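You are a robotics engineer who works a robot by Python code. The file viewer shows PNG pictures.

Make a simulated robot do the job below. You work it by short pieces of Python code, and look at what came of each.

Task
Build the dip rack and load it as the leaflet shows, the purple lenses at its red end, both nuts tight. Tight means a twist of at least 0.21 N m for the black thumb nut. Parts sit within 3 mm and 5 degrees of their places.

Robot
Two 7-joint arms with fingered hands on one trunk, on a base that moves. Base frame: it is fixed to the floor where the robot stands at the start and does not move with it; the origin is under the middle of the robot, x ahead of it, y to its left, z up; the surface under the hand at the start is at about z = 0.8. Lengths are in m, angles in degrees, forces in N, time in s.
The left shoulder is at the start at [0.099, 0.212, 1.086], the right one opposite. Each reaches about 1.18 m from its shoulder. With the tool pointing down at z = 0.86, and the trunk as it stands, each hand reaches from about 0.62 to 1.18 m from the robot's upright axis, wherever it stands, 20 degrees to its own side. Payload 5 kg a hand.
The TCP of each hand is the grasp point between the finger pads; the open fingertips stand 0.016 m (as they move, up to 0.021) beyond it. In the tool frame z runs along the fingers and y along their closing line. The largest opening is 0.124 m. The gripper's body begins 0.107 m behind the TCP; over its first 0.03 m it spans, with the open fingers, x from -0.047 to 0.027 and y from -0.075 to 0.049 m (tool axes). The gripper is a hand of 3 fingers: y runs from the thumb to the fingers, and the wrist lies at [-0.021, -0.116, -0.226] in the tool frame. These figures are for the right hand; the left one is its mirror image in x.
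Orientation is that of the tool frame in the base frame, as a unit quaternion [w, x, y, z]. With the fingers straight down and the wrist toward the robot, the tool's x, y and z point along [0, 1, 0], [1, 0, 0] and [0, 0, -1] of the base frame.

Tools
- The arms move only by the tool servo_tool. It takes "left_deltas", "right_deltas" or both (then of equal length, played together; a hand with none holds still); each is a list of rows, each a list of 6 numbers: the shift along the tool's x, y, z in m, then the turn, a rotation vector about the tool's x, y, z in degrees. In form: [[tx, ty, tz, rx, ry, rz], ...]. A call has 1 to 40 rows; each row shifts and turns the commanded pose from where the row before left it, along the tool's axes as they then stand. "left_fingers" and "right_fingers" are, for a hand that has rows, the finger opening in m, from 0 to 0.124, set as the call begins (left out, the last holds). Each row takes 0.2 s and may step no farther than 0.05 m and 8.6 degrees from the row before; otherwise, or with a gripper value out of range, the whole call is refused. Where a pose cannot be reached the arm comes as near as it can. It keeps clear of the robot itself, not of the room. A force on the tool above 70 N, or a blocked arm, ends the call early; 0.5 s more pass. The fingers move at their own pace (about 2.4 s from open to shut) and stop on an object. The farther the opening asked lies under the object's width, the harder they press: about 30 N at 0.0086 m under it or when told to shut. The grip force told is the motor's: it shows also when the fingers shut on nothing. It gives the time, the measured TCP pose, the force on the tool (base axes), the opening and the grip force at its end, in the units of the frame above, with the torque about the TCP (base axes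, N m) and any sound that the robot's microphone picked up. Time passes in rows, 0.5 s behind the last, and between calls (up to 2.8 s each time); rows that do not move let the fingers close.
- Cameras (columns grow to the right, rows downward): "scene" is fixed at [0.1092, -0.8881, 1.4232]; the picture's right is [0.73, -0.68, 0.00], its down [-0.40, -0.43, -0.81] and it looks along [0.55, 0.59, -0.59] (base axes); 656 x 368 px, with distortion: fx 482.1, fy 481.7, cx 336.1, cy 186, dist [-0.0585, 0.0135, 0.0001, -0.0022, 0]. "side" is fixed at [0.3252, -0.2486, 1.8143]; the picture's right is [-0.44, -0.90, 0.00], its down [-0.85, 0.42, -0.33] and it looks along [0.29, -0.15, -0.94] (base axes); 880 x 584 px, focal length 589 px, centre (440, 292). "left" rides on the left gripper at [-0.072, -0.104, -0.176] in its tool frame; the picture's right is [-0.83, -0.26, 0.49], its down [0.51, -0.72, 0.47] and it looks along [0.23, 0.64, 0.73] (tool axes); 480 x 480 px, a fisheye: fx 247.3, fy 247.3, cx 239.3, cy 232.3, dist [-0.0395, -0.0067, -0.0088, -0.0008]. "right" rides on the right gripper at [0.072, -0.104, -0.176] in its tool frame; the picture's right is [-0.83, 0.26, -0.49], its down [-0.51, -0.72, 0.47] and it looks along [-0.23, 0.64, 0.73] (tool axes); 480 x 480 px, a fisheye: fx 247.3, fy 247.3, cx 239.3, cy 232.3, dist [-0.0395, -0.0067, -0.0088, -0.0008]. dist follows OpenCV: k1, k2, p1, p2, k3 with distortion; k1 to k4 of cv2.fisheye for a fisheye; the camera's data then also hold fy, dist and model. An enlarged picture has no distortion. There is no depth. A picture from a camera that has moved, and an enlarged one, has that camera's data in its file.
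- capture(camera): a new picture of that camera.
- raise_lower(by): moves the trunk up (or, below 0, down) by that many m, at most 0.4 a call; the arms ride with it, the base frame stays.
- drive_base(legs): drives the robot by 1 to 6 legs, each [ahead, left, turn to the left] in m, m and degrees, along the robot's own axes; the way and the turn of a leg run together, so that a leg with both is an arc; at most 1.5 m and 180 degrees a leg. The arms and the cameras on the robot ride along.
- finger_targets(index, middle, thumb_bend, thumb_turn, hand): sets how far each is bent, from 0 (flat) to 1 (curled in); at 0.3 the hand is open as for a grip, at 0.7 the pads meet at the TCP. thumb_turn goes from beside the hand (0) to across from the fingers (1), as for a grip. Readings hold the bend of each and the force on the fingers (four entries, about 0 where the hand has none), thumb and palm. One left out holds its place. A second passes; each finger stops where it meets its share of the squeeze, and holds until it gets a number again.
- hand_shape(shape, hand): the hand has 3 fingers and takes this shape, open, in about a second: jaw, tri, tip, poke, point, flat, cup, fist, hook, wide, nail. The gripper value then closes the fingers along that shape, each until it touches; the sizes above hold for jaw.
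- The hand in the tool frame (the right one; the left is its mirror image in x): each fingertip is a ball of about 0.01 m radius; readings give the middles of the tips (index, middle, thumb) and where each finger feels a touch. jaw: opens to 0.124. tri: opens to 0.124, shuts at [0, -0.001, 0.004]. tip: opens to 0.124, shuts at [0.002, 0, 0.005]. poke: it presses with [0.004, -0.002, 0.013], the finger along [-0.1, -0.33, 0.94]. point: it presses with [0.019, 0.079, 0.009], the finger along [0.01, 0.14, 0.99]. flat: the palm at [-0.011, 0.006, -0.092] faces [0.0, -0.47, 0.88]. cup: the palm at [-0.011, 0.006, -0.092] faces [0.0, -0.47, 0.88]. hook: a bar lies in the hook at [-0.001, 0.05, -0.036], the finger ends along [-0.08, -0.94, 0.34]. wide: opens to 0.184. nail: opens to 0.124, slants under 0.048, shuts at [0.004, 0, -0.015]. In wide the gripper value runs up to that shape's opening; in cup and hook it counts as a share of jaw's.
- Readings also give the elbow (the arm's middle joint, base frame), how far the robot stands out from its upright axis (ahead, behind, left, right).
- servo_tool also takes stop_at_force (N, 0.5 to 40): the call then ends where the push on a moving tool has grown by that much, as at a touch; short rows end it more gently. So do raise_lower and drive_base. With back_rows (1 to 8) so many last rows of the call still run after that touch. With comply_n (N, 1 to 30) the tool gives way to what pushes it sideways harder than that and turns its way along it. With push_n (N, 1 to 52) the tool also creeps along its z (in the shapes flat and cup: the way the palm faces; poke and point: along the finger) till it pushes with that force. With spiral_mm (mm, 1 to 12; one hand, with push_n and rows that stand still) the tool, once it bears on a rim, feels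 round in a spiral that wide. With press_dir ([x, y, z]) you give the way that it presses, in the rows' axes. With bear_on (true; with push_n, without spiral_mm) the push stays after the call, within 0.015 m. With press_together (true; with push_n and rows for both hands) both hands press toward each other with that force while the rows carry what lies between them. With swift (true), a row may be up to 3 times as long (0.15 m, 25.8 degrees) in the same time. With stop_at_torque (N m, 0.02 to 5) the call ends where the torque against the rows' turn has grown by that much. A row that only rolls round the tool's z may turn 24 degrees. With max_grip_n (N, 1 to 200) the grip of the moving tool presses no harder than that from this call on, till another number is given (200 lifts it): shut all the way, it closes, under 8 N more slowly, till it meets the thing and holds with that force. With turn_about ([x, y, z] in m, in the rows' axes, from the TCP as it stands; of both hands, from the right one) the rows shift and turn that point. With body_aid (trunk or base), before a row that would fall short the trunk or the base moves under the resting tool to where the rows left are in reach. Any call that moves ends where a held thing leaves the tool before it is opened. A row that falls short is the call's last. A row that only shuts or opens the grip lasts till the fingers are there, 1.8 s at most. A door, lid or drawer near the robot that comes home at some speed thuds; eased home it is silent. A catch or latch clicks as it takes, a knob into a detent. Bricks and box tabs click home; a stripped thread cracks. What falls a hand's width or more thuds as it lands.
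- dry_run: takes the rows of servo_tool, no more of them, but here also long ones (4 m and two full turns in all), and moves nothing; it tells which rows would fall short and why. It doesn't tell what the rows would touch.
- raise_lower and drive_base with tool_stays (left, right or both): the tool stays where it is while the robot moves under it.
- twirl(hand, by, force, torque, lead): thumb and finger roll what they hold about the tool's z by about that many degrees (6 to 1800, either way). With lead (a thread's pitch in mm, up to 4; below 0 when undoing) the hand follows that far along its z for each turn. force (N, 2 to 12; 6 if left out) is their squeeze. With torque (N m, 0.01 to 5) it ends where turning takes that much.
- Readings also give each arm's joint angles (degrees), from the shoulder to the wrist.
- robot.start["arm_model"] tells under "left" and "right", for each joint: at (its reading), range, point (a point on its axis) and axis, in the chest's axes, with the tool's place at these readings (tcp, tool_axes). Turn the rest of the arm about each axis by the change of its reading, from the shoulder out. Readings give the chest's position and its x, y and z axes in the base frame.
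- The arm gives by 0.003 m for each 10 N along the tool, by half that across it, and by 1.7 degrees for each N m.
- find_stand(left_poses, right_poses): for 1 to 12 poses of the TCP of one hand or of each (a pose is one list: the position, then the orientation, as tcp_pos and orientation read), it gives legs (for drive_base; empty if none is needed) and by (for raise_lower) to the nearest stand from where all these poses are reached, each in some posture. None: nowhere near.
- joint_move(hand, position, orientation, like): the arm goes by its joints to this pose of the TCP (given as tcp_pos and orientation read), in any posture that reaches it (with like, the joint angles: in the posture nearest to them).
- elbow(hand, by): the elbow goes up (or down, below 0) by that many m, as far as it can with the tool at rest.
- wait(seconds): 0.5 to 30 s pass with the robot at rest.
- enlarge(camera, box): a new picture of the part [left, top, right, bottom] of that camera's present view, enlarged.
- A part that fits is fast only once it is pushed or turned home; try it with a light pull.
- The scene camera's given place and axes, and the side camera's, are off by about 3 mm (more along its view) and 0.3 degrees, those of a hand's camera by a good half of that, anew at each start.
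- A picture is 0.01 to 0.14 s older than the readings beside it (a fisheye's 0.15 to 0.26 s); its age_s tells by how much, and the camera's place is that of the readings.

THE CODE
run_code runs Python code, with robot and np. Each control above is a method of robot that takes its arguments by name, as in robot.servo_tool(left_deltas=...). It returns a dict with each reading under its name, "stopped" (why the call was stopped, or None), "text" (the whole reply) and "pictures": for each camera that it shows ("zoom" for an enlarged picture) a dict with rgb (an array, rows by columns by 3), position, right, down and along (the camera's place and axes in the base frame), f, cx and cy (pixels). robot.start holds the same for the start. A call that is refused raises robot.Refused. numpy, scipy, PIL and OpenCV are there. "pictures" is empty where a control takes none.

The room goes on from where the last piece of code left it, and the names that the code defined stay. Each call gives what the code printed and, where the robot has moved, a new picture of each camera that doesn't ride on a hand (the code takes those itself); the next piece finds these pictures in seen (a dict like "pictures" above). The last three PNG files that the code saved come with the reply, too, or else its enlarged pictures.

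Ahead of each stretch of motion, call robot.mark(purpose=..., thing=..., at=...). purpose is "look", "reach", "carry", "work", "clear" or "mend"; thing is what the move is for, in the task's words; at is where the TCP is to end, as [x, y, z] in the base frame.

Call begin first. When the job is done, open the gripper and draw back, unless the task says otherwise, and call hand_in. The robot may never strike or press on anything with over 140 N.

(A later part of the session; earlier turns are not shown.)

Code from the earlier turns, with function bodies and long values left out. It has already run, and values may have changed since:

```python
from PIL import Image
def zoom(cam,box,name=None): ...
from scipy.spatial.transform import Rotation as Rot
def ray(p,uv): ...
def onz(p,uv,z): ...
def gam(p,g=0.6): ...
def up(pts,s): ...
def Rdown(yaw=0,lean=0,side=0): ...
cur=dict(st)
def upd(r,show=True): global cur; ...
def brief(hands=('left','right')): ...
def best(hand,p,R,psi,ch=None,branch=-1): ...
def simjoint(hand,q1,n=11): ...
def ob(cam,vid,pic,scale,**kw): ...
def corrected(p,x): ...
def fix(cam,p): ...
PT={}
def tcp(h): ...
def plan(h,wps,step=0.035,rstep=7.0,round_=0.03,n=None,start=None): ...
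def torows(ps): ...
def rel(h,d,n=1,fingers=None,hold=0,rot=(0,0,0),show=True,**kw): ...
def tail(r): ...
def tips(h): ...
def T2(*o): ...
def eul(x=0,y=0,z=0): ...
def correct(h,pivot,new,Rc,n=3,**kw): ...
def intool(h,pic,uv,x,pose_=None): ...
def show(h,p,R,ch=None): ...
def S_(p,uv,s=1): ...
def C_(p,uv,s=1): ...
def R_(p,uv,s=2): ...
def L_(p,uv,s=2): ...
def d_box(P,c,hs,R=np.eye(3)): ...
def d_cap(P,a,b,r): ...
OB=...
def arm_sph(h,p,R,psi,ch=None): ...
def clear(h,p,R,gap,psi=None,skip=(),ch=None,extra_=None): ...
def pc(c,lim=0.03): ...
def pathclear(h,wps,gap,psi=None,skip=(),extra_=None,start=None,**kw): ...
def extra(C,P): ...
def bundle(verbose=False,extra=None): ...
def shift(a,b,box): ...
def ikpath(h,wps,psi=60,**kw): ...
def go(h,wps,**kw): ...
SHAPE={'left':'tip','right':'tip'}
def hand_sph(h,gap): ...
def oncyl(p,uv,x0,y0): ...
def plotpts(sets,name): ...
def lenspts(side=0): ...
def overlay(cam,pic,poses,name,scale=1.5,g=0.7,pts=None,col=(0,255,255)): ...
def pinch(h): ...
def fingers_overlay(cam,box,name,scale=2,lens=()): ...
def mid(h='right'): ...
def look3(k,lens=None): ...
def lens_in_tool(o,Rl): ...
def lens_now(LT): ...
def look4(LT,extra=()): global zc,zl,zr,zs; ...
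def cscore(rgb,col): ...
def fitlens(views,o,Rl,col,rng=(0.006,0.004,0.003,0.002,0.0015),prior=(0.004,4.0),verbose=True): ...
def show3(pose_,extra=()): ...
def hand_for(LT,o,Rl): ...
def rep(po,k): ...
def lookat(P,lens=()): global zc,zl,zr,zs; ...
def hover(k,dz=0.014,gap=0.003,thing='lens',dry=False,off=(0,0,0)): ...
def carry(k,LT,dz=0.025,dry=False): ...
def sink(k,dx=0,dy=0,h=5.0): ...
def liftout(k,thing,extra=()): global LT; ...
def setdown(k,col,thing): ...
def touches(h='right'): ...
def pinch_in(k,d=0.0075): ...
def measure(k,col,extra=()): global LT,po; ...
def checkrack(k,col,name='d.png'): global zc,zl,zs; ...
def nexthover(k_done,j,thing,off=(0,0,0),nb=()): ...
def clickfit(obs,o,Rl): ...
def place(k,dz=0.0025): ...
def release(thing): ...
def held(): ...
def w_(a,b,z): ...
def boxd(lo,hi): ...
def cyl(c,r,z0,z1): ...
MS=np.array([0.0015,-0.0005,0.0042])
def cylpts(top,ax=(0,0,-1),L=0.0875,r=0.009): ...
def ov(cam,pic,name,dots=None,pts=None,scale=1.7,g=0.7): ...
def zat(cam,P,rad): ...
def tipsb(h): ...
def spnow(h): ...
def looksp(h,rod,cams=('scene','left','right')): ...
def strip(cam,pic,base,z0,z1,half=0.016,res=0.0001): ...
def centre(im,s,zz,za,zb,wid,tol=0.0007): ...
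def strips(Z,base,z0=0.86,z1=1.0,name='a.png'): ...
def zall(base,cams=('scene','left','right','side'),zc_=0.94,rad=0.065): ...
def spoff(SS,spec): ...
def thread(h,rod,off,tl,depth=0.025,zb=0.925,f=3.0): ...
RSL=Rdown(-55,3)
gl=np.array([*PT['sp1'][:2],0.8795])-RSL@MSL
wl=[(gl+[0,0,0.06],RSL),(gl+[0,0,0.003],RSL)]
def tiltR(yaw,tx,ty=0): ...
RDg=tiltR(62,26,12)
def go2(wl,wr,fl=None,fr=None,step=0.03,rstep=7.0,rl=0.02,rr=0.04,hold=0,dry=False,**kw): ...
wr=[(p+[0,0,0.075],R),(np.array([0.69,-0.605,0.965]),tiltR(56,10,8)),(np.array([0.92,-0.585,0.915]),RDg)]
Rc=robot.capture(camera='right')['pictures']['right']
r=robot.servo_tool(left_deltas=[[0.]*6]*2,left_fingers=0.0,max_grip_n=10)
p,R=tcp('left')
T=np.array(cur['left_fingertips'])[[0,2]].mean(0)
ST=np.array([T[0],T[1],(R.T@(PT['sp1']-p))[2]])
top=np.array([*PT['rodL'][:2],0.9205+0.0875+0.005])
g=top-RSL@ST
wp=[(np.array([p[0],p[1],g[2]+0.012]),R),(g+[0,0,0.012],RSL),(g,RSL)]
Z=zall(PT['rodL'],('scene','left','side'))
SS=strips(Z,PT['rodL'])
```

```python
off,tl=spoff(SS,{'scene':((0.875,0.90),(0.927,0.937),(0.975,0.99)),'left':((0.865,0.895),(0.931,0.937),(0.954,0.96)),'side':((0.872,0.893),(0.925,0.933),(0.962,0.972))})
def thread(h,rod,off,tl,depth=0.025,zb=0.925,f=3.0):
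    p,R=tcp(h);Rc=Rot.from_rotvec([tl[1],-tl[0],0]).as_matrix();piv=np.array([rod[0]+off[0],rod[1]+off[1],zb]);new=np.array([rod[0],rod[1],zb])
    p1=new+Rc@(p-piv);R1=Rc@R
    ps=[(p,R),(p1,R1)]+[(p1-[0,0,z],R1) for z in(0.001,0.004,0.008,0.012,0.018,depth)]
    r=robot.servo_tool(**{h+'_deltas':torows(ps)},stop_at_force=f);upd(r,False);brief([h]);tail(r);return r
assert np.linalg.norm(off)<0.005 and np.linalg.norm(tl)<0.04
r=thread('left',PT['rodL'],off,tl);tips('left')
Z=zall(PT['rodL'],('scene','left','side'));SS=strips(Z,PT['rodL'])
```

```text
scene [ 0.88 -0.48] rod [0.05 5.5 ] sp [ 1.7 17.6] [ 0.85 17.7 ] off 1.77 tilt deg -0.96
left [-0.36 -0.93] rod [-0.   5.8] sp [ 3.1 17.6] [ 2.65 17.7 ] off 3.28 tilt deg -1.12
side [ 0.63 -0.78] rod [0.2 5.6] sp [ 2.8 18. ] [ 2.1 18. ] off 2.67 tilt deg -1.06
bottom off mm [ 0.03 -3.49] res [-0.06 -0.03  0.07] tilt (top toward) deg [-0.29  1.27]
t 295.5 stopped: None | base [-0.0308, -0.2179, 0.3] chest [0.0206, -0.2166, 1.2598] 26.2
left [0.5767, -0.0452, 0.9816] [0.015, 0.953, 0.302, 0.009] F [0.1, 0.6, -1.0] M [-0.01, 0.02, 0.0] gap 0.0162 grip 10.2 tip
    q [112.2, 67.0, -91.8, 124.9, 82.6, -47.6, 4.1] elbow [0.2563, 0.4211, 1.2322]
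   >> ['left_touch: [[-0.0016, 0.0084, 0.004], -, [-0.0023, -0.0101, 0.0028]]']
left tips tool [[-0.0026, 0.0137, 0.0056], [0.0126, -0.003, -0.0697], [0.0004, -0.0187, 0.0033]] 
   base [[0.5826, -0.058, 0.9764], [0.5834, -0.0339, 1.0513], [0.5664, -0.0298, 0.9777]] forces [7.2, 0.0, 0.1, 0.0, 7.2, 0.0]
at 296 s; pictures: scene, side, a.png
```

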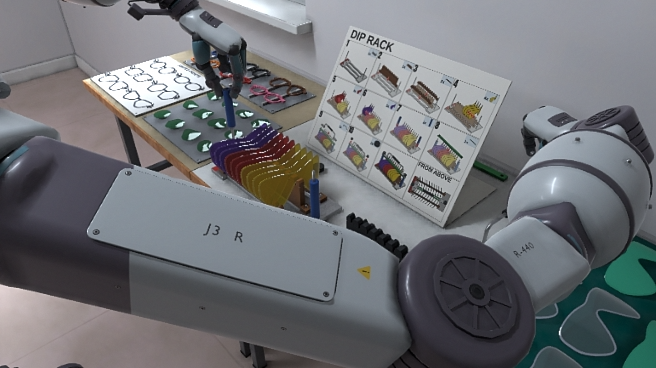

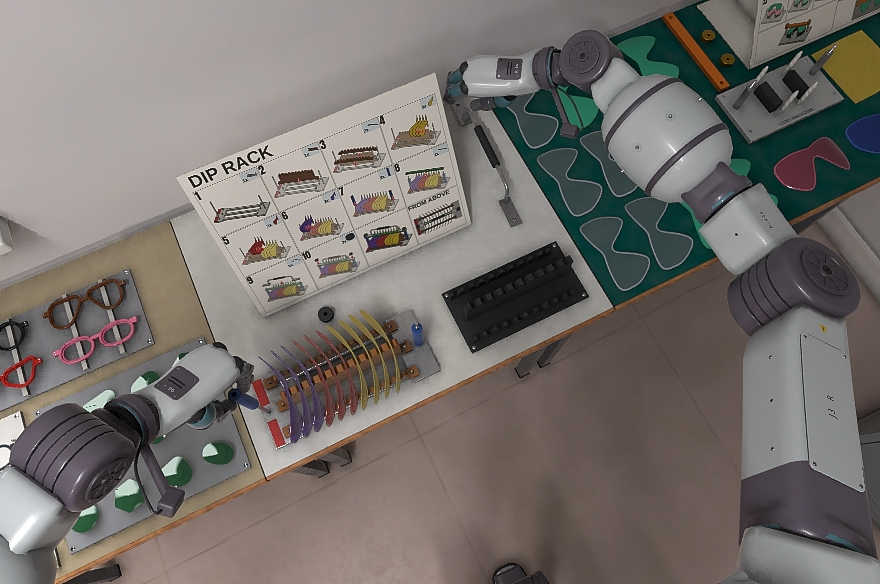

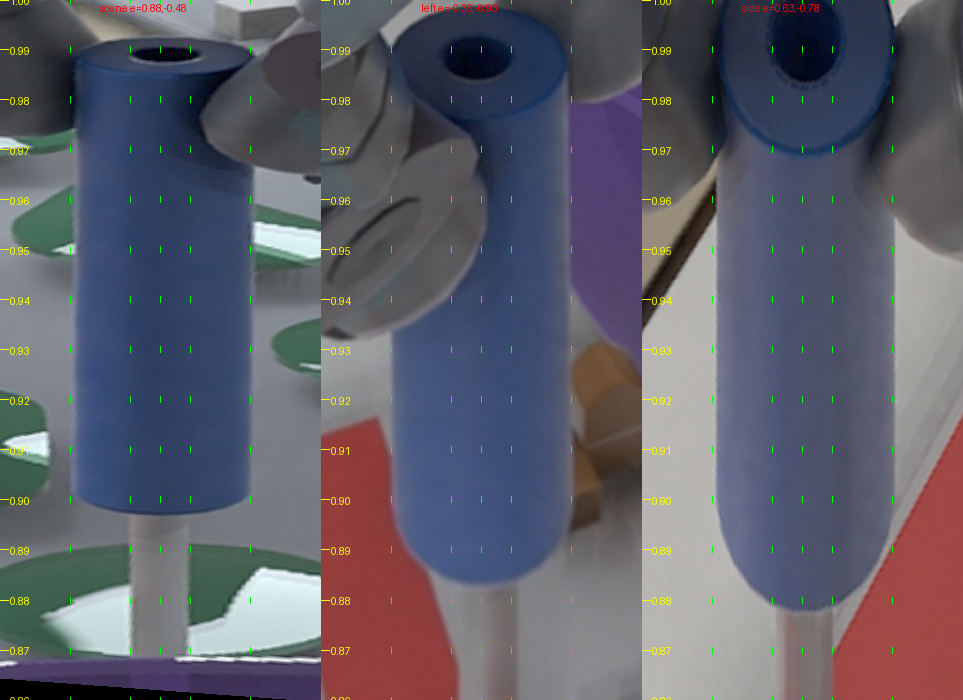

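```python
r=rel('left',[-0.0004,0.0,-0.0925],n=10,stop_at_force=5.0)
print('spacer top',spnow('left')[0])
assert spnow('left')[0][2]<0.901
p,R=tcp('left')
robot.mark(purpose='clear',thing='blue spacer',at=[0.70,0.06,0.97])
r=robot.servo_tool(left_deltas=[[0.]*6]*2,left_fingers=0.028);upd(r,False);tail(r);tips('left')
assert max(cur['left_finger forces'])<0.5
wp=[(p+[0,0,0.075],R),(np.array([0.70,0.07,0.97]),Rdown(-92,5))]
pathclear('left',wp,0.028,90,round_=0.03,skip=('rods','sp1'))
go('left',wp,step=0.035,round_=0.03,hold=2)
OB['spL']=cyl(PT['rodL'],0.009,0.81,0.898);del OB['sp1']
ov('left',zat('left',[0.573,-0.07,0.87],0.09),'a.png',cylpts(np.array([*PT['rodL'][:2],0.8975])),scale=2)
ov('scene',zat('scene',[0.573,-0.32,0.87],0.07),'b.png',cylpts(np.array([*PT['rodR'][:2],0.8975])),scale=2)
```

```text
t 299.6 stopped: None | base [-0.0308, -0.218, 0.3] chest [0.0208, -0.2173, 1.26] 26.3
left [0.5749, -0.0452, 0.8912] [0.015, 0.953, 0.301, 0.008] F [-0.7, -0.2, 3.0] M [0.0, 0.01, -0.01] gap 0.0157 grip 9.6 tip
    q [106.4, 65.6, -97.1, 122.6, 73.9, -40.0, 5.4] elbow [0.2651, 0.4127, 1.2066]
   >> ['left_touch: [[-0.0009, 0.008, 0.0047], -, [-0.0016, -0.0091, 0.0027]]']
spacer top [ 0.5724 -0.0437  0.8964]
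   >> ['left_mean force: [0.0, -0.05, 1.36]', 'right_mean force: [-0.2, -0.09, 0.15]']
left tips tool [[-0.0022, 0.0236, 0.0051], [0.0131, -0.0059, -0.0609], [0.0005, -0.0236, 0.0038]] 
   base [[0.5872, -0.065, 0.8868], [0.5812, -0.0305, 0.9518], [0.5623, -0.0248, 0.8865]] forces [0.0, 0.0, 0.0, 0.0, 0.0, 0.1]
tall 9(index0.0@0), lenses 11(index1.0@0)
t 303.6 stopped: None | base [-0.0309, -0.218, 0.3] chest [0.0214, -0.2171, 1.2612] 26.0
left [0.6992, 0.0691, 0.971] [0.043, 0.999, -0.02, -0.001] F [-0.4, 0.5, 0.6] M [-0.04, -0.02, 0.02] gap 0.03 grip 0.0 tip
    q [106.8, 57.5, -84.6, 85.9, 124.8, -70.9, -72.0] elbow [0.3171, 0.3798, 1.2102]
   >> ['left_mean force: [0.26, 0.45, 0.19]', 'right_mean force: [0.16, -0.13, 0.46]']
at 304 s; pictures: scene, side, a.png, b.png
```

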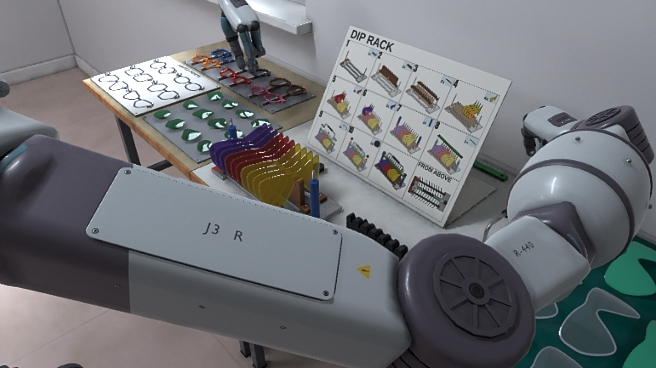

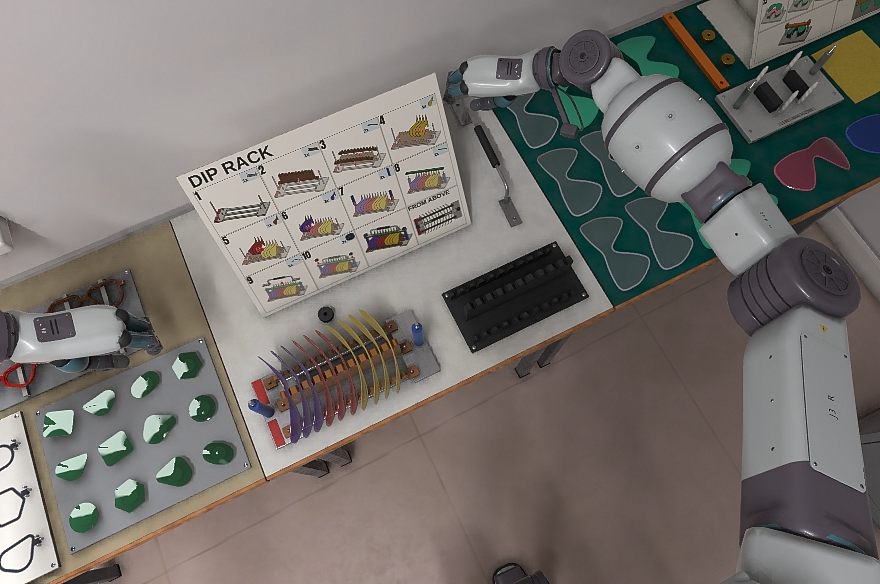

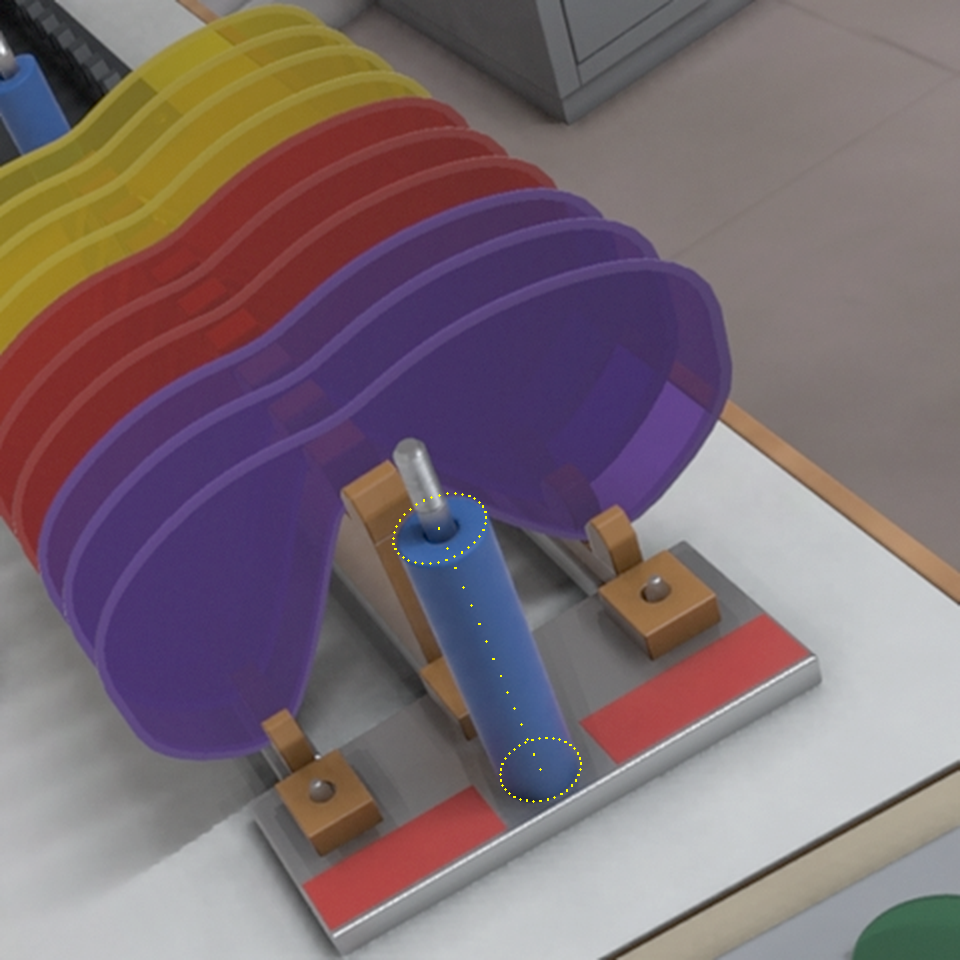

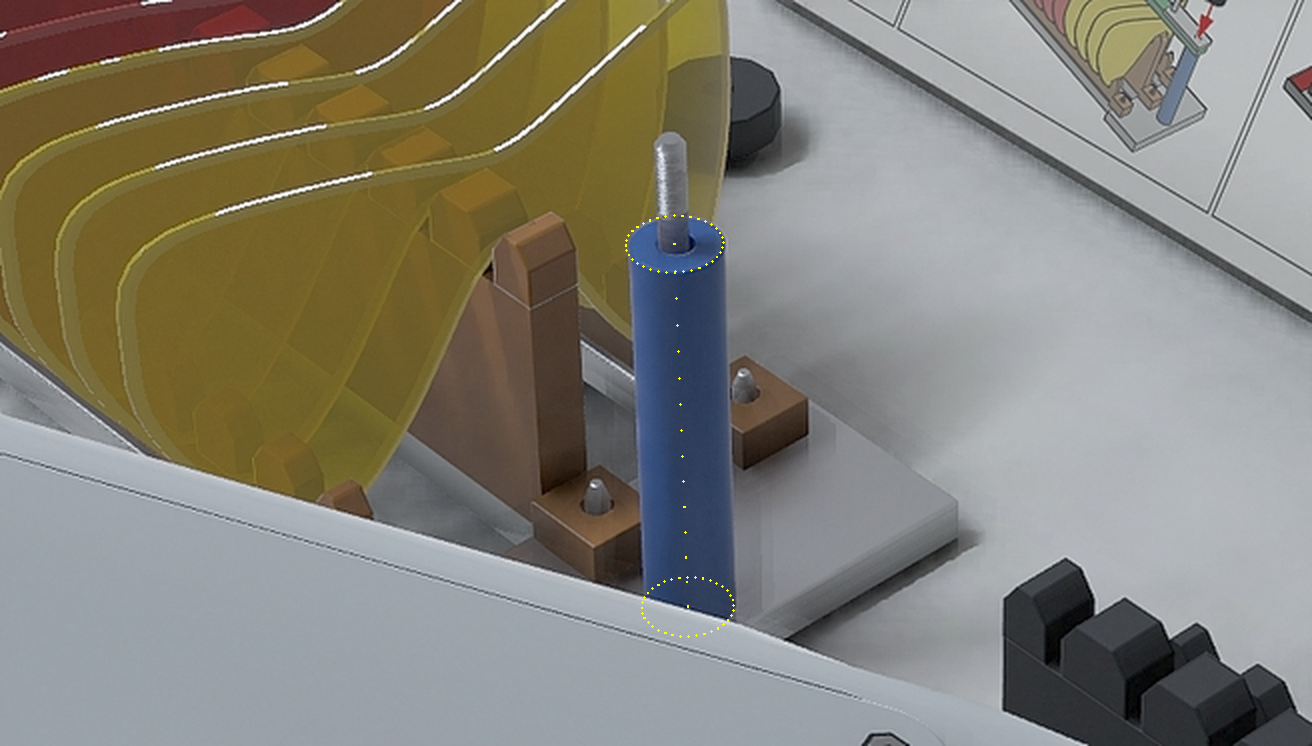

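```python
zr1=zoom('right',[130,165,250,285]);ov('right',zr1,'a.png',scale=2.2,g=0.6)
zr2=zoom('right',[150,250,260,400]);ov('right',zr2,'b.png',scale=2.2,g=0.6)
zb=zoom('scene',[465,150,525,190]);ov('scene',zb,'c.png',scale=2,g=0.6)
print(zr1['position'],zr1['rgb'].shape,zr2['rgb'].shape,zb['rgb'].shape)
```

```text
[ 0.7396 -0.6652  1.0108] (480, 480, 3) (480, 480, 3) (373, 656, 3)
at 304 s; pictures: a.png, b.png, c.png
```

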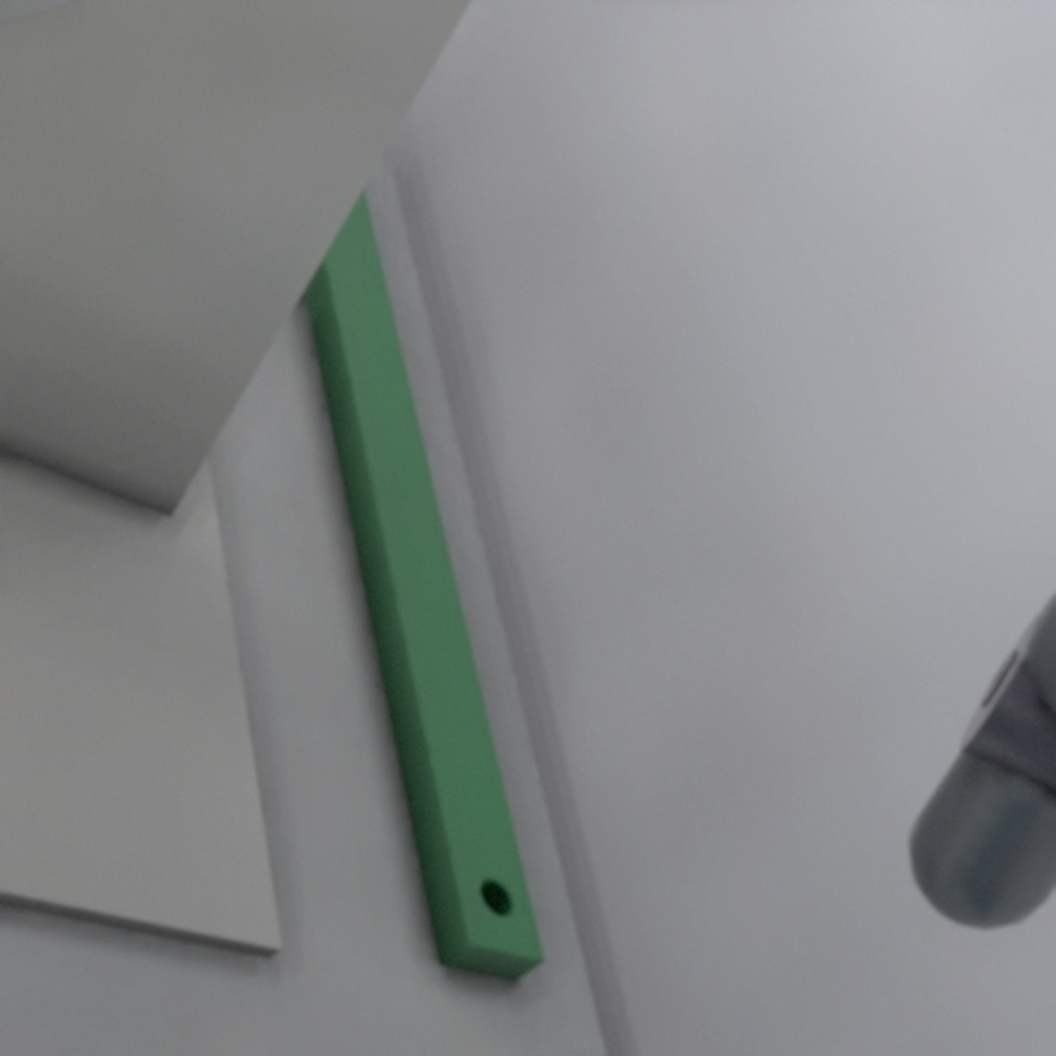

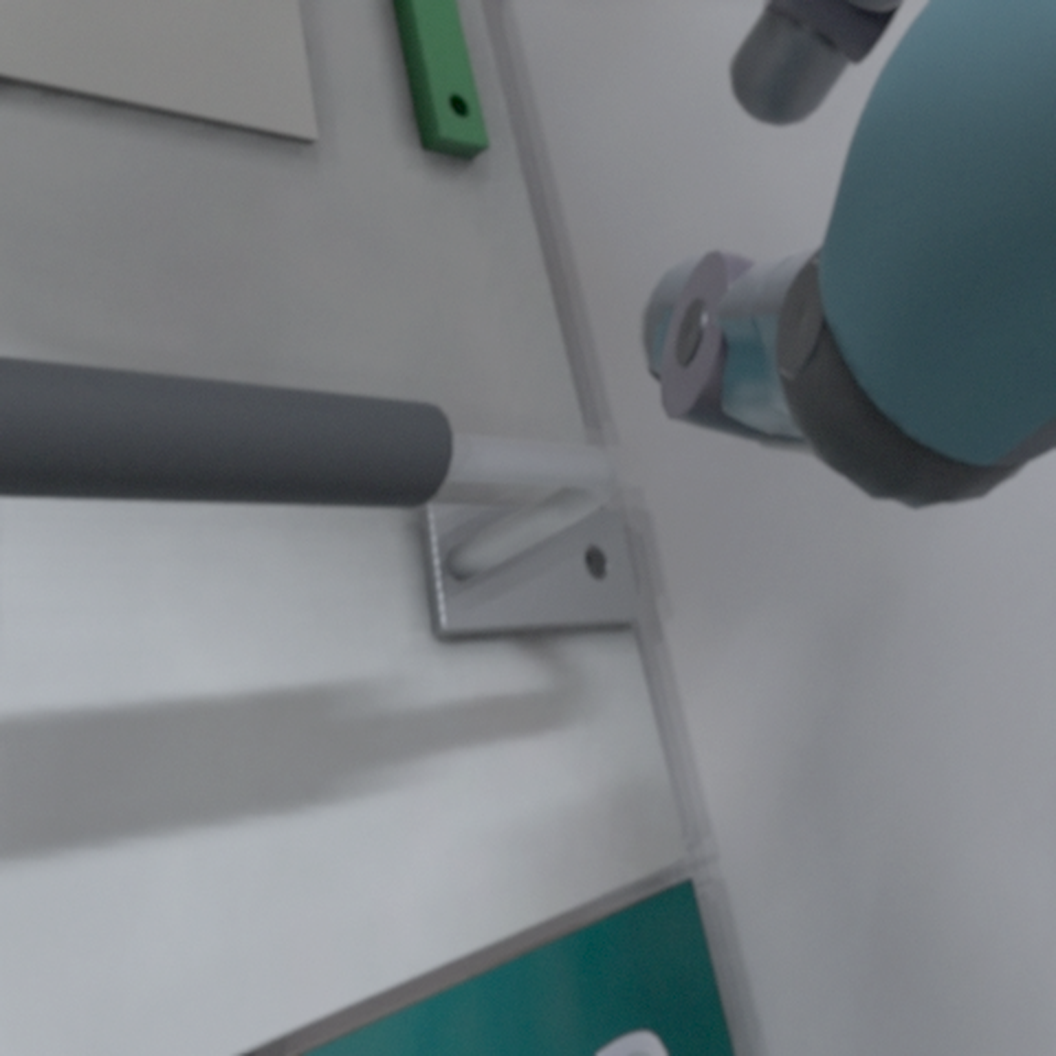

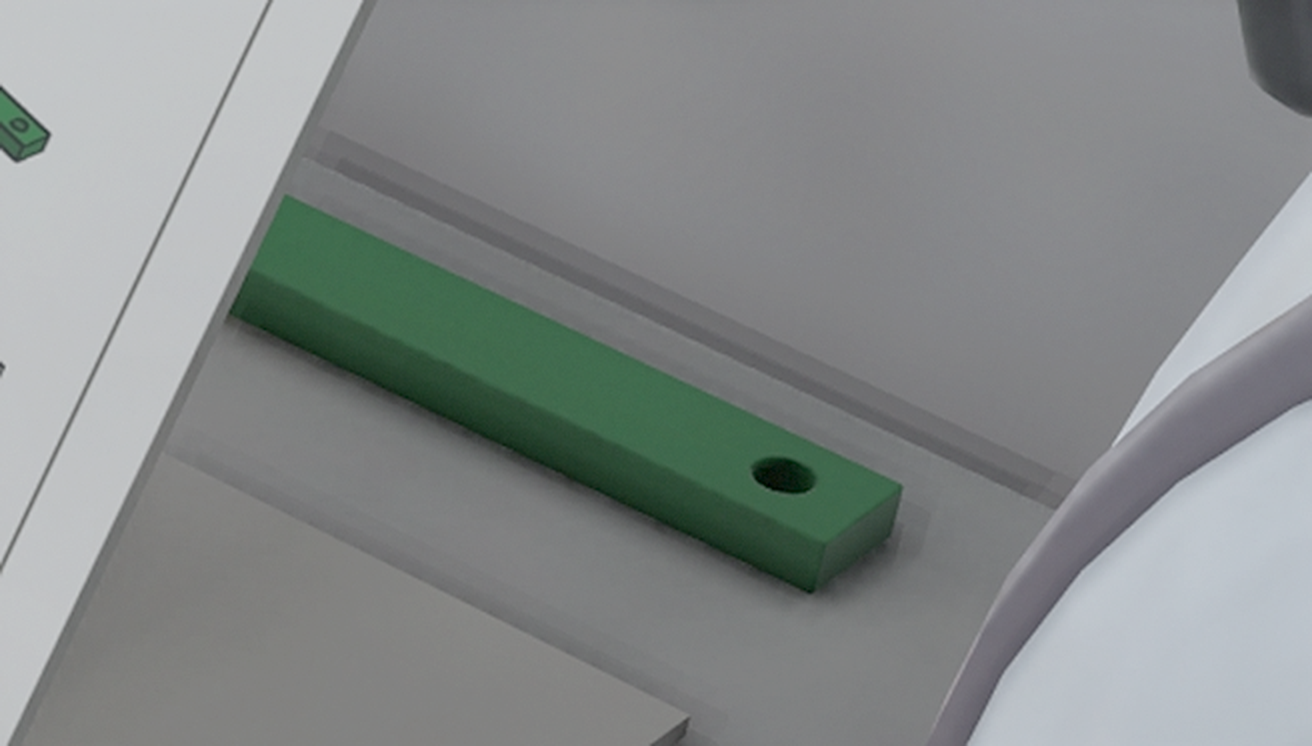

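```python
def O(cam,pic,uv,s,z): return onz(fix(cam,pic),up(uv,s),z).round(4)
ZT=0.8005
print('scene bottom near corner',O('scene',zb,(812,593),2,ZT))
for zt in(0.8075,0.8085):
    print(zt,'scene top near',O('scene',zb,(822,543),2,zt),'top far',O('scene',zb,(902,487),2,zt),'hole',O('scene',zb,(783,475),2,zt),'near edge',O('scene',zb,(252,271),2,zt),'far edge',O('scene',zb,(287,195),2,zt))
    print('  right top near',O('right',zr1,(468,947),2.2,zt),'top far',O('right',zr1,(544,962),2.2,zt),'hole',O('right',zr1,(496,897),2.2,zt),'near edge',O('right',zr1,(324,262),2.2,zt),'far edge',O('right',zr1,(364,190),2.2,zt))
print('right bottom near',O('right',zr1,(440,963),2.2,ZT),'bottom far',O('right',zr1,(517,979),2.2,ZT),O('right',zr1,(303,303),2.2,ZT))
print('plate corner',O('right',zr1,(279,949),2.2,0.803),O('scene',zb,(690,717),2,0.803),O('right',zr1,(210,462),2.2,0.803),'strut foot',O('right',zr1,(172,514),2.2,0.803),O('right',zr1,(0,442),2.2,0.803))
fp=fix('right',zr1);o,d=ray(fp,up((470,0),2.2));ys=O('right',zr1,(172,514),2.2,0.803)[1];print('strut edge',(o+d*(ys-o[1])/d[1]).round(4))
print('table edge',O('right',zr1,(605,1050),2.2,ZT),O('right',zr1,(395,180),2.2,ZT),O('scene',zb,(1050,505),2,ZT),O('scene',zb,(305,157),2,ZT),O('right',zr2,(690,868),2.2,ZT))
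print('foot',[O('right',zr2,uv,2.2,0.804).tolist() for uv in((440,633),(633,623),(428,505),(622,507),(596,562))])
print(T2(C_(zb,(783,475),2),R_(zr1,(496,897),2.2)))
```

```text
scene bottom near corner [ 0.966  -0.5081  0.8005]
0.8075 scene top near [ 0.9662 -0.5077  0.8075] top far [ 0.9835 -0.5079  0.8075] hole [ 0.9752 -0.4968  0.8075] near edge [ 0.9659 -0.4279  0.8075] far edge [ 0.9837 -0.421   0.8075]
  right top near [ 0.9652 -0.508   0.8075] top far [ 0.9832 -0.5075  0.8075] hole [ 0.9746 -0.4962  0.8075] near edge [ 0.9647 -0.3406  0.8075] far edge [ 0.9825 -0.3049  0.8075]
0.8085 scene top near [ 0.9648 -0.5083  0.8085] top far [ 0.982  -0.5085  0.8085] hole [ 0.9738 -0.4975  0.8085] near edge [ 0.9645 -0.4287  0.8085] far edge [ 0.9823 -0.4217  0.8085]
  right top near [ 0.9641 -0.5088  0.8085] top far [ 0.982  -0.5083  0.8085] hole [ 0.9735 -0.497   0.8085] near edge [ 0.9636 -0.3422  0.8085] far edge [ 0.9813 -0.3067  0.8085]
right bottom near [ 0.9655 -0.5072  0.8005] bottom far [ 0.9835 -0.507   0.8005] [ 0.9636 -0.3479  0.8005]
plate corner [ 0.9293 -0.5129  0.803 ] [ 0.9302 -0.5134  0.803 ] [ 0.9301 -0.4118  0.803 ] strut foot [ 0.9201 -0.4288  0.803 ] [ 0.8883 -0.428   0.803 ]
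strut edge [ 0.8876 -0.4288  0.9134]
table edge [ 1.0024 -0.5182  0.8005] [ 1.0029 -0.2804  0.8005] [ 1.0031 -0.5177  0.8005] [ 1.0028 -0.4121  0.8005] [ 1.002  -0.6731  0.8005]
foot [[0.9408, -0.6212, 0.804], [0.9985, -0.6259, 0.804], [0.9433, -0.5971, 0.804], [1.0049, -0.6005, 0.804], [0.9908, -0.6121, 0.804]]
(array([ 0.9712, -0.4987,  0.8104]), [np.float64(0.06), np.float64(0.06)])
at 304 s; pictures: none, as the robot has not moved
```

```python
robot.mark(purpose='reach',thing='green bar',at=[0.972,-0.492,0.82])
r=robot.hand_shape(shape='poke',hand='right');upd(r,False);brief(['right']);tips('right');print(cur['right_bend'])
p,R=tcp('right')
ov('scene',zat('scene',p+[0,0,0.02],0.08),'a.png',pts=tipsb('right'),scale=2)
ov('side',zat('side',p+[0,0,0.02],0.08),'b.png',pts=tipsb('right'),scale=1.4)
ov('right',zoom('right',[190,190,330,350]),'c.png',pts=tipsb('right'),scale=1.8)
```

```text
t 305.2 stopped: None | base [-0.0308, -0.218, 0.3] chest [0.0216, -0.2171, 1.2612] 26.1
right [0.9177, -0.5857, 0.9158] [0.195, 0.255, 0.935, 0.154] F [0.8, 0.0, 0.1] M [0.02, 0.0, 0.0] gap 0.0002 grip 0.0 poke
    q [85.4, 47.7, -55.7, 61.4, 117.9, -46.2, -79.7] elbow [0.3459, -0.7613, 1.0948]
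right tips tool [[0.0045, 0.0057, 0.0051], [-0.0133, -0.0048, -0.0499], [0.0146, -0.0009, -0.045]] 
   base [[0.9188, -0.5776, 0.9122], [0.9042, -0.6062, 0.9615], [0.8858, -0.5871, 0.9507]] forces [0.1, 0.0, 0.0, 0.0, 0.0, 0.1]
[0.7, 0.9, 1.0, 0.92]
at 305 s; pictures: scene, side, a.png, b.png, c.png
```

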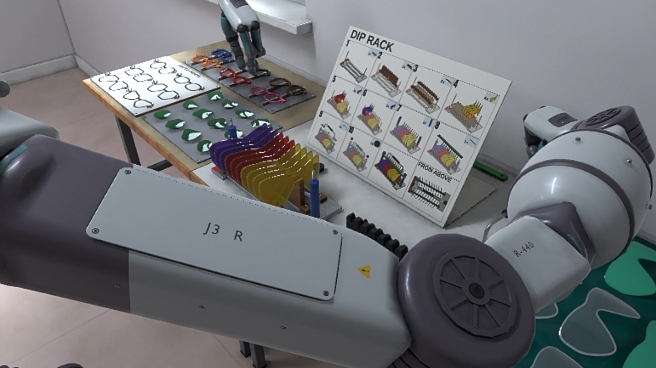

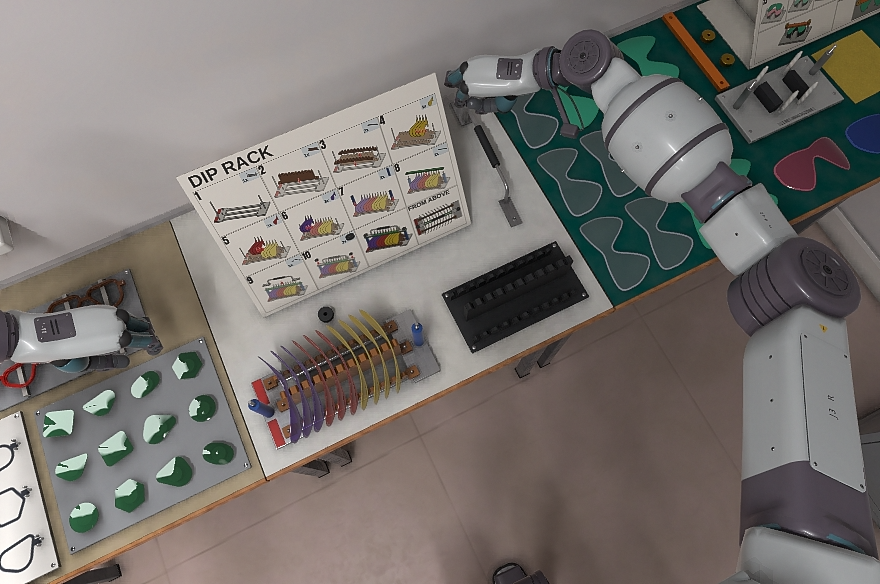

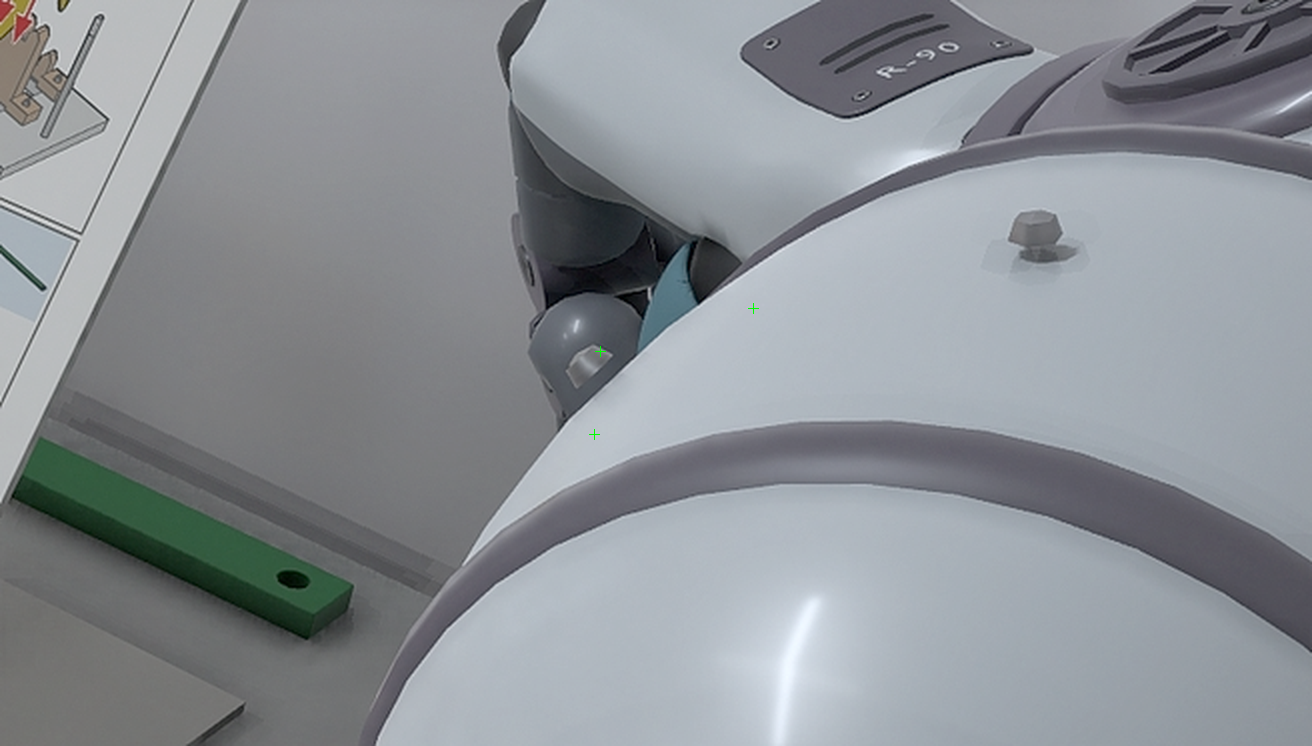

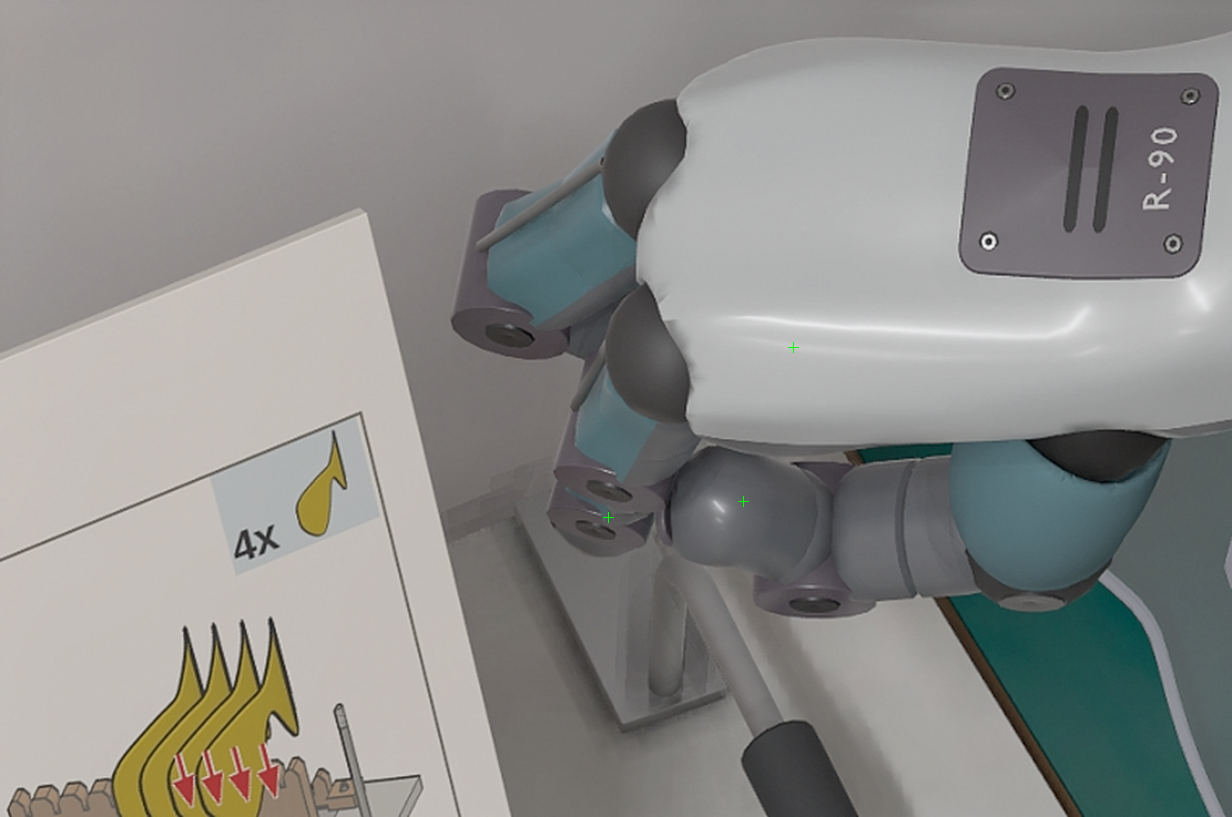

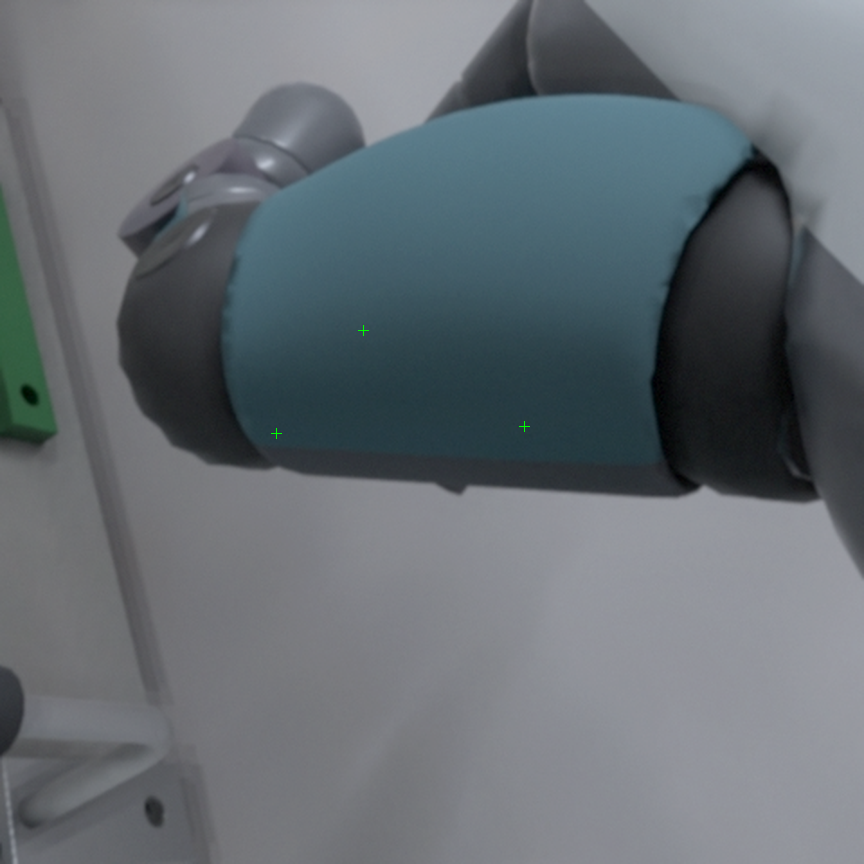

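```python
_hs=hand_sph
def hand_sph(h,gap):
    if SHAPE[h]!='poke': return _hs(h,gap)
    ch_=[[(0.0045,0.0057,0.005,0.0105),(0.005,0.018,-0.012,0.0105),(0.007,0.031,-0.042,0.0115),(0.012,0.030,-0.085,0.015)],
         [(-0.013,-0.005,-0.050,0.0102),(-0.014,0.008,-0.037,0.0105),(-0.015,0.041,-0.040,0.012),(-0.018,0.037,-0.085,0.016)],
         [(0.0146,-0.001,-0.045,0.0105),(0.012,-0.022,-0.032,0.013),(0.008,-0.05,-0.052,0.017),(0.004,-0.046,-0.10,0.024)],
         [(-0.010,0.020,-0.102,0.028),(-0.012,-0.01,-0.128,0.034),(-0.018,-0.05,-0.157,0.038),(-0.021,-0.083,-0.182,0.04),(-0.021,-0.116,-0.226,0.058)],
         [(0.01,-0.085,-0.18,0.012),(0.06,-0.10,-0.18,0.012),(0.074,-0.108,-0.182,0.022)]]
    out=[];nm=[]
    for name,c in zip(('index','middle','thumb','palm','cam'),ch_):
        c=np.array(c)
        for i in range(len(c)-1):
            for t in np.linspace(0,1,5)[(0 if i==0 else 1):]: out.append(c[i]*(1-t)+c[i+1]*t);nm.append('%s%.1f'%(name,i+t))
    out=np.array(out)
    if h=='left': out[:,0]*=-1
    return out,nm
def strut(y):
    def f(P):
        dx=(P[:,0]-(0.920-0.294*(P[:,2]-0.803)))*0.959
        df=(0.7375+0.569*(P[:,2]-0.803)-P[:,0])*0.869
        q=np.c_[np.maximum(dx,df),np.abs(P[:,1]-y)-0.002];return np.linalg.norm(np.maximum(q,0),axis=1)+np.minimum(q.max(1),0)
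    return f
OB['strutR']=strut(-0.427);OB['strutL']=strut(-0.181)
OB['plate']=boxd([0.7375,-0.513,0.8],[0.930,-0.095,0.803])
OB['foot']=boxd([0.941,-0.626,0.8],[1.005,-0.597,0.8045])
OB['wall']=lambda P:1.015-P[:,0]
OB['table']=lambda P:P[:,2]-0.8005
from scipy.optimize import differential_evolution
SHAPE['right']='poke';IT=np.array([0.0045,0.0057,0.0051]);s_,nm_=hand_sph('right',0)
def minclr(p,R,s_,keys,skipfirst=None):
    P=p+s_[:,:3]@R.T;m=9
    for k in keys:
        d=OB[k](P)-s_[:,3]
        if k in('table','plate','foot') and skipfirst is not None: d=d[skipfirst]
        m=min(m,d.min())
    return m
keys=('leaflet','wall','handle','strutR','plate','table','holder')
nt=np.array([not(n.startswith('index0')) for n in nm_])
for ys in(-0.448,-0.46,-0.475):
    A=np.array([0.9875,ys,0.8165]);B=A+[-0.034,-0.077,0]
    def cost(x):
        m=9
        for t in np.linspace(0,1,5):
            a=x[:3]*(1-t)+x[3:]*t;R=tiltR(*a);m=min(m,minclr(A*(1-t)+B*t-R@IT,R,s_,keys,nt))
        return -min(m,0.016)*1000+0.02*np.abs(x[:3]-x[3:]).sum()
    res=differential_evolution(cost,[(10,90),(0,40),(-10,25)]*2,seed=1,maxiter=40,popsize=8,tol=1e-3)
    print(ys,res.x.round(0),round(res.fun,1))
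    for t in(0,0.5,1):
        a=res.x[:3]*(1-t)+res.x[3:]*t;R=tiltR(*a);p=A*(1-t)+B*t-R@IT;b=best('right',p,R,65);print('   ',pc(clear('right',p,R,0,65),0.025),b and b[1].round(0))
```

```text
-0.448 [85. 28.  3. 85. 28. -8.] -15.8
    table 6(index0.0), leaflet 16(palm4.0), wall 17(middle2.0) [  92.   25.  -60.   35.  107.  -56. -104.]
    table 6(index0.0) [  90.   29.  -58.   43.   99.  -57. -100.]
    table 6(index0.0), handle 17(thumb2.0), plate 18(index0.2) [ 89.  33. -57.  49.  92. -58. -96.]
-0.46 [71. 35.  4. 34. 33. -7.] -15.0
    table 6(index0.0), leaflet 16(cam2.0), wall 16(middle2.0) [ 84.  32. -56.  51. 107. -39. -94.]
    table 6(index0.0), leaflet 18(palm2.0), plate 19(thumb1.0) [ 78.  38. -53.  63.  89. -29. -65.]
    table 6(index0.0), handle 17(thumb2.5), leaflet 21(palm1.8) [ 72.  42. -49.  72.  55. -23. -24.]
-0.475 [72. 34. -1. 17. 32. -9.] -14.7
    table 6(index0.0), wall 16(middle2.0), leaflet 20(palm3.5) [ 85.  32. -56.  51. 100. -41. -91.]
    table 6(index0.0), leaflet 17(cam2.0), plate 22(thumb1.0), wall 24(middle2.0) [ 77.  39. -52.  65.  76. -26. -49.]
    table 6(index0.0), handle 16(thumb2.5), leaflet 20(cam2.0) [ 71.  42. -49.  75.  25. -26.  17.]
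at 305 s; pictures: none, as the robot has not moved
```

```python
SHAPE['right']='tip'
def pinchR(psi,s,lean=3): return eul(0,0,psi)@eul(s,0,0)@Rdown(0,lean)
for yp in(-0.51,-0.527,-0.54):
  for psi in(-8,0):
    out=[]
    for s in(20,25,30,35,40):
        R=pinchR(psi,s);p=np.array([0.946,yp,0.8122])-R@MS;c=clear('right',p,R,0.028,None,skip=('table','plate','foot'))
        out.append('s%d: L%.0f H%.0f W%.0f'%(s,c['leaflet'][0]*1000,c['handle'][0]*1000,c['wall'][0]*1000))
    print(yp,psi,' | '.join(out))
R=pinchR(-4,32);p=np.array([0.946,-0.527,0.8122])-R@MS;show('right',p,R);print(pc(clear('right',p,R,0.028,65),0.04))
SHAPE['right']='poke'
```

```text
-0.51 -8 s20: L-5 H45 W21 | s25: L-1 H37 W22 | s30: L2 H27 W22 | s35: L12 H18 W23 | s40: L24 H9 W23
-0.51 0 s20: L-1 H47 W16 | s25: L0 H38 W16 | s30: L10 H29 W16 | s35: L23 H20 W16 | s40: L38 H11 W16
-0.527 -8 s20: L-3 H36 W21 | s25: L1 H28 W22 | s30: L12 H20 W22 | s35: L25 H12 W23 | s40: L40 H5 W23
-0.527 0 s20: L0 H35 W16 | s25: L10 H30 W16 | s30: L24 H23 W16 | s35: L39 H16 W16 | s40: L54 H8 W16
-0.54 -8 s20: L-2 H23 W21 | s25: L8 H18 W22 | s30: L22 H14 W22 | s35: L37 H10 W23 | s40: L52 H4 W23
-0.54 0 s20: L7 H22 W16 | s25: L21 H18 W16 | s30: L36 H13 W16 | s35: L51 H6 W16 | s40: L67 H-0 W16
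right [ 0.946 -0.531  0.815]
   psi 0 [ 70.  12.  12.  57.  36. -66.  -5.] m 35 elbow [ 0.39 -0.53  0.94]
   psi 15 [ 69.  18.  -1.  57.  46. -61.   2.] m 41 elbow [ 0.38 -0.58  0.94]
   psi 30 [ 70.  25. -15.  57.  56. -56.   7.] m 48 elbow [ 0.37 -0.62  0.96]
   psi 45 [ 73.  31. -30.  57.  67. -49.  11.] m 54 elbow [ 0.37 -0.66  0.99]
   psi 60 [ 78.  37. -46.  57.  78. -42.  15.] m 55 elbow [ 0.37 -0.69  1.03]
   psi 75 [ 85.  41. -64.  57.  90. -35.  16.] m 55 elbow [ 0.38 -0.72  1.07]
   psi 90 [ 94.  43. -83.  57. 104. -28.  14.] m 55 elbow [ 0.39 -0.73  1.11]
   psi 105 [ 103.   42. -103.   57.  124.  -21.    7.] m 40 elbow [ 0.41 -0.72  1.16]
   psi 120 [ 112.   40. -122.   57.  154.  -16.  -11.] m 10 elbow [ 0.43 -0.71  1.2 ]
table 0(thumb0.0), plate 5(thumb0.0), handle 18(palm0.2), wall 19(middle2.0), leaflet 23(cam2.0), foot 37(middle2.0)
at 305 s; pictures: none, as the robot has not moved
```

```python
import inspect
brief()
S_=robot.capture(camera='side')['pictures']['side'];C_=robot.capture(camera='scene')['pictures']['scene'];R_=robot.capture(camera='right')['pictures']['right']
ov('side',S_,'a.png',scale=1.5);ov('scene',C_,'b.png',scale=2);ov('right',R_,'c.png',pts=[(0.975,-0.4965,0.8075),(0.9835,-0.475,0.8075)],scale=2)
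```

```text
t 305.2 stopped: None | base [-0.0308, -0.218, 0.3] chest [0.0216, -0.2171, 1.2612] 26.1
left [0.6993, 0.069, 0.9708] [0.043, 0.999, -0.019, -0.001] F [0.0, 0.0, 0.6] M [-0.03, 0.02, 0.0] gap 0.03 grip 0.2 tip
    q [106.8, 57.5, -84.6, 86.0, 124.7, -70.8, -71.9] elbow [0.3171, 0.3798, 1.2102]
right [0.9177, -0.5857, 0.9158] [0.195, 0.255, 0.935, 0.154] F [0.8, 0.0, 0.1] M [0.02, 0.0, 0.0] gap 0.0002 grip 0.0 poke
    q [85.4, 47.7, -55.7, 61.4, 117.9, -46.2, -79.7] elbow [0.3459, -0.7613, 1.0948]
at 305 s; pictures: a.png, b.png, c.png
```

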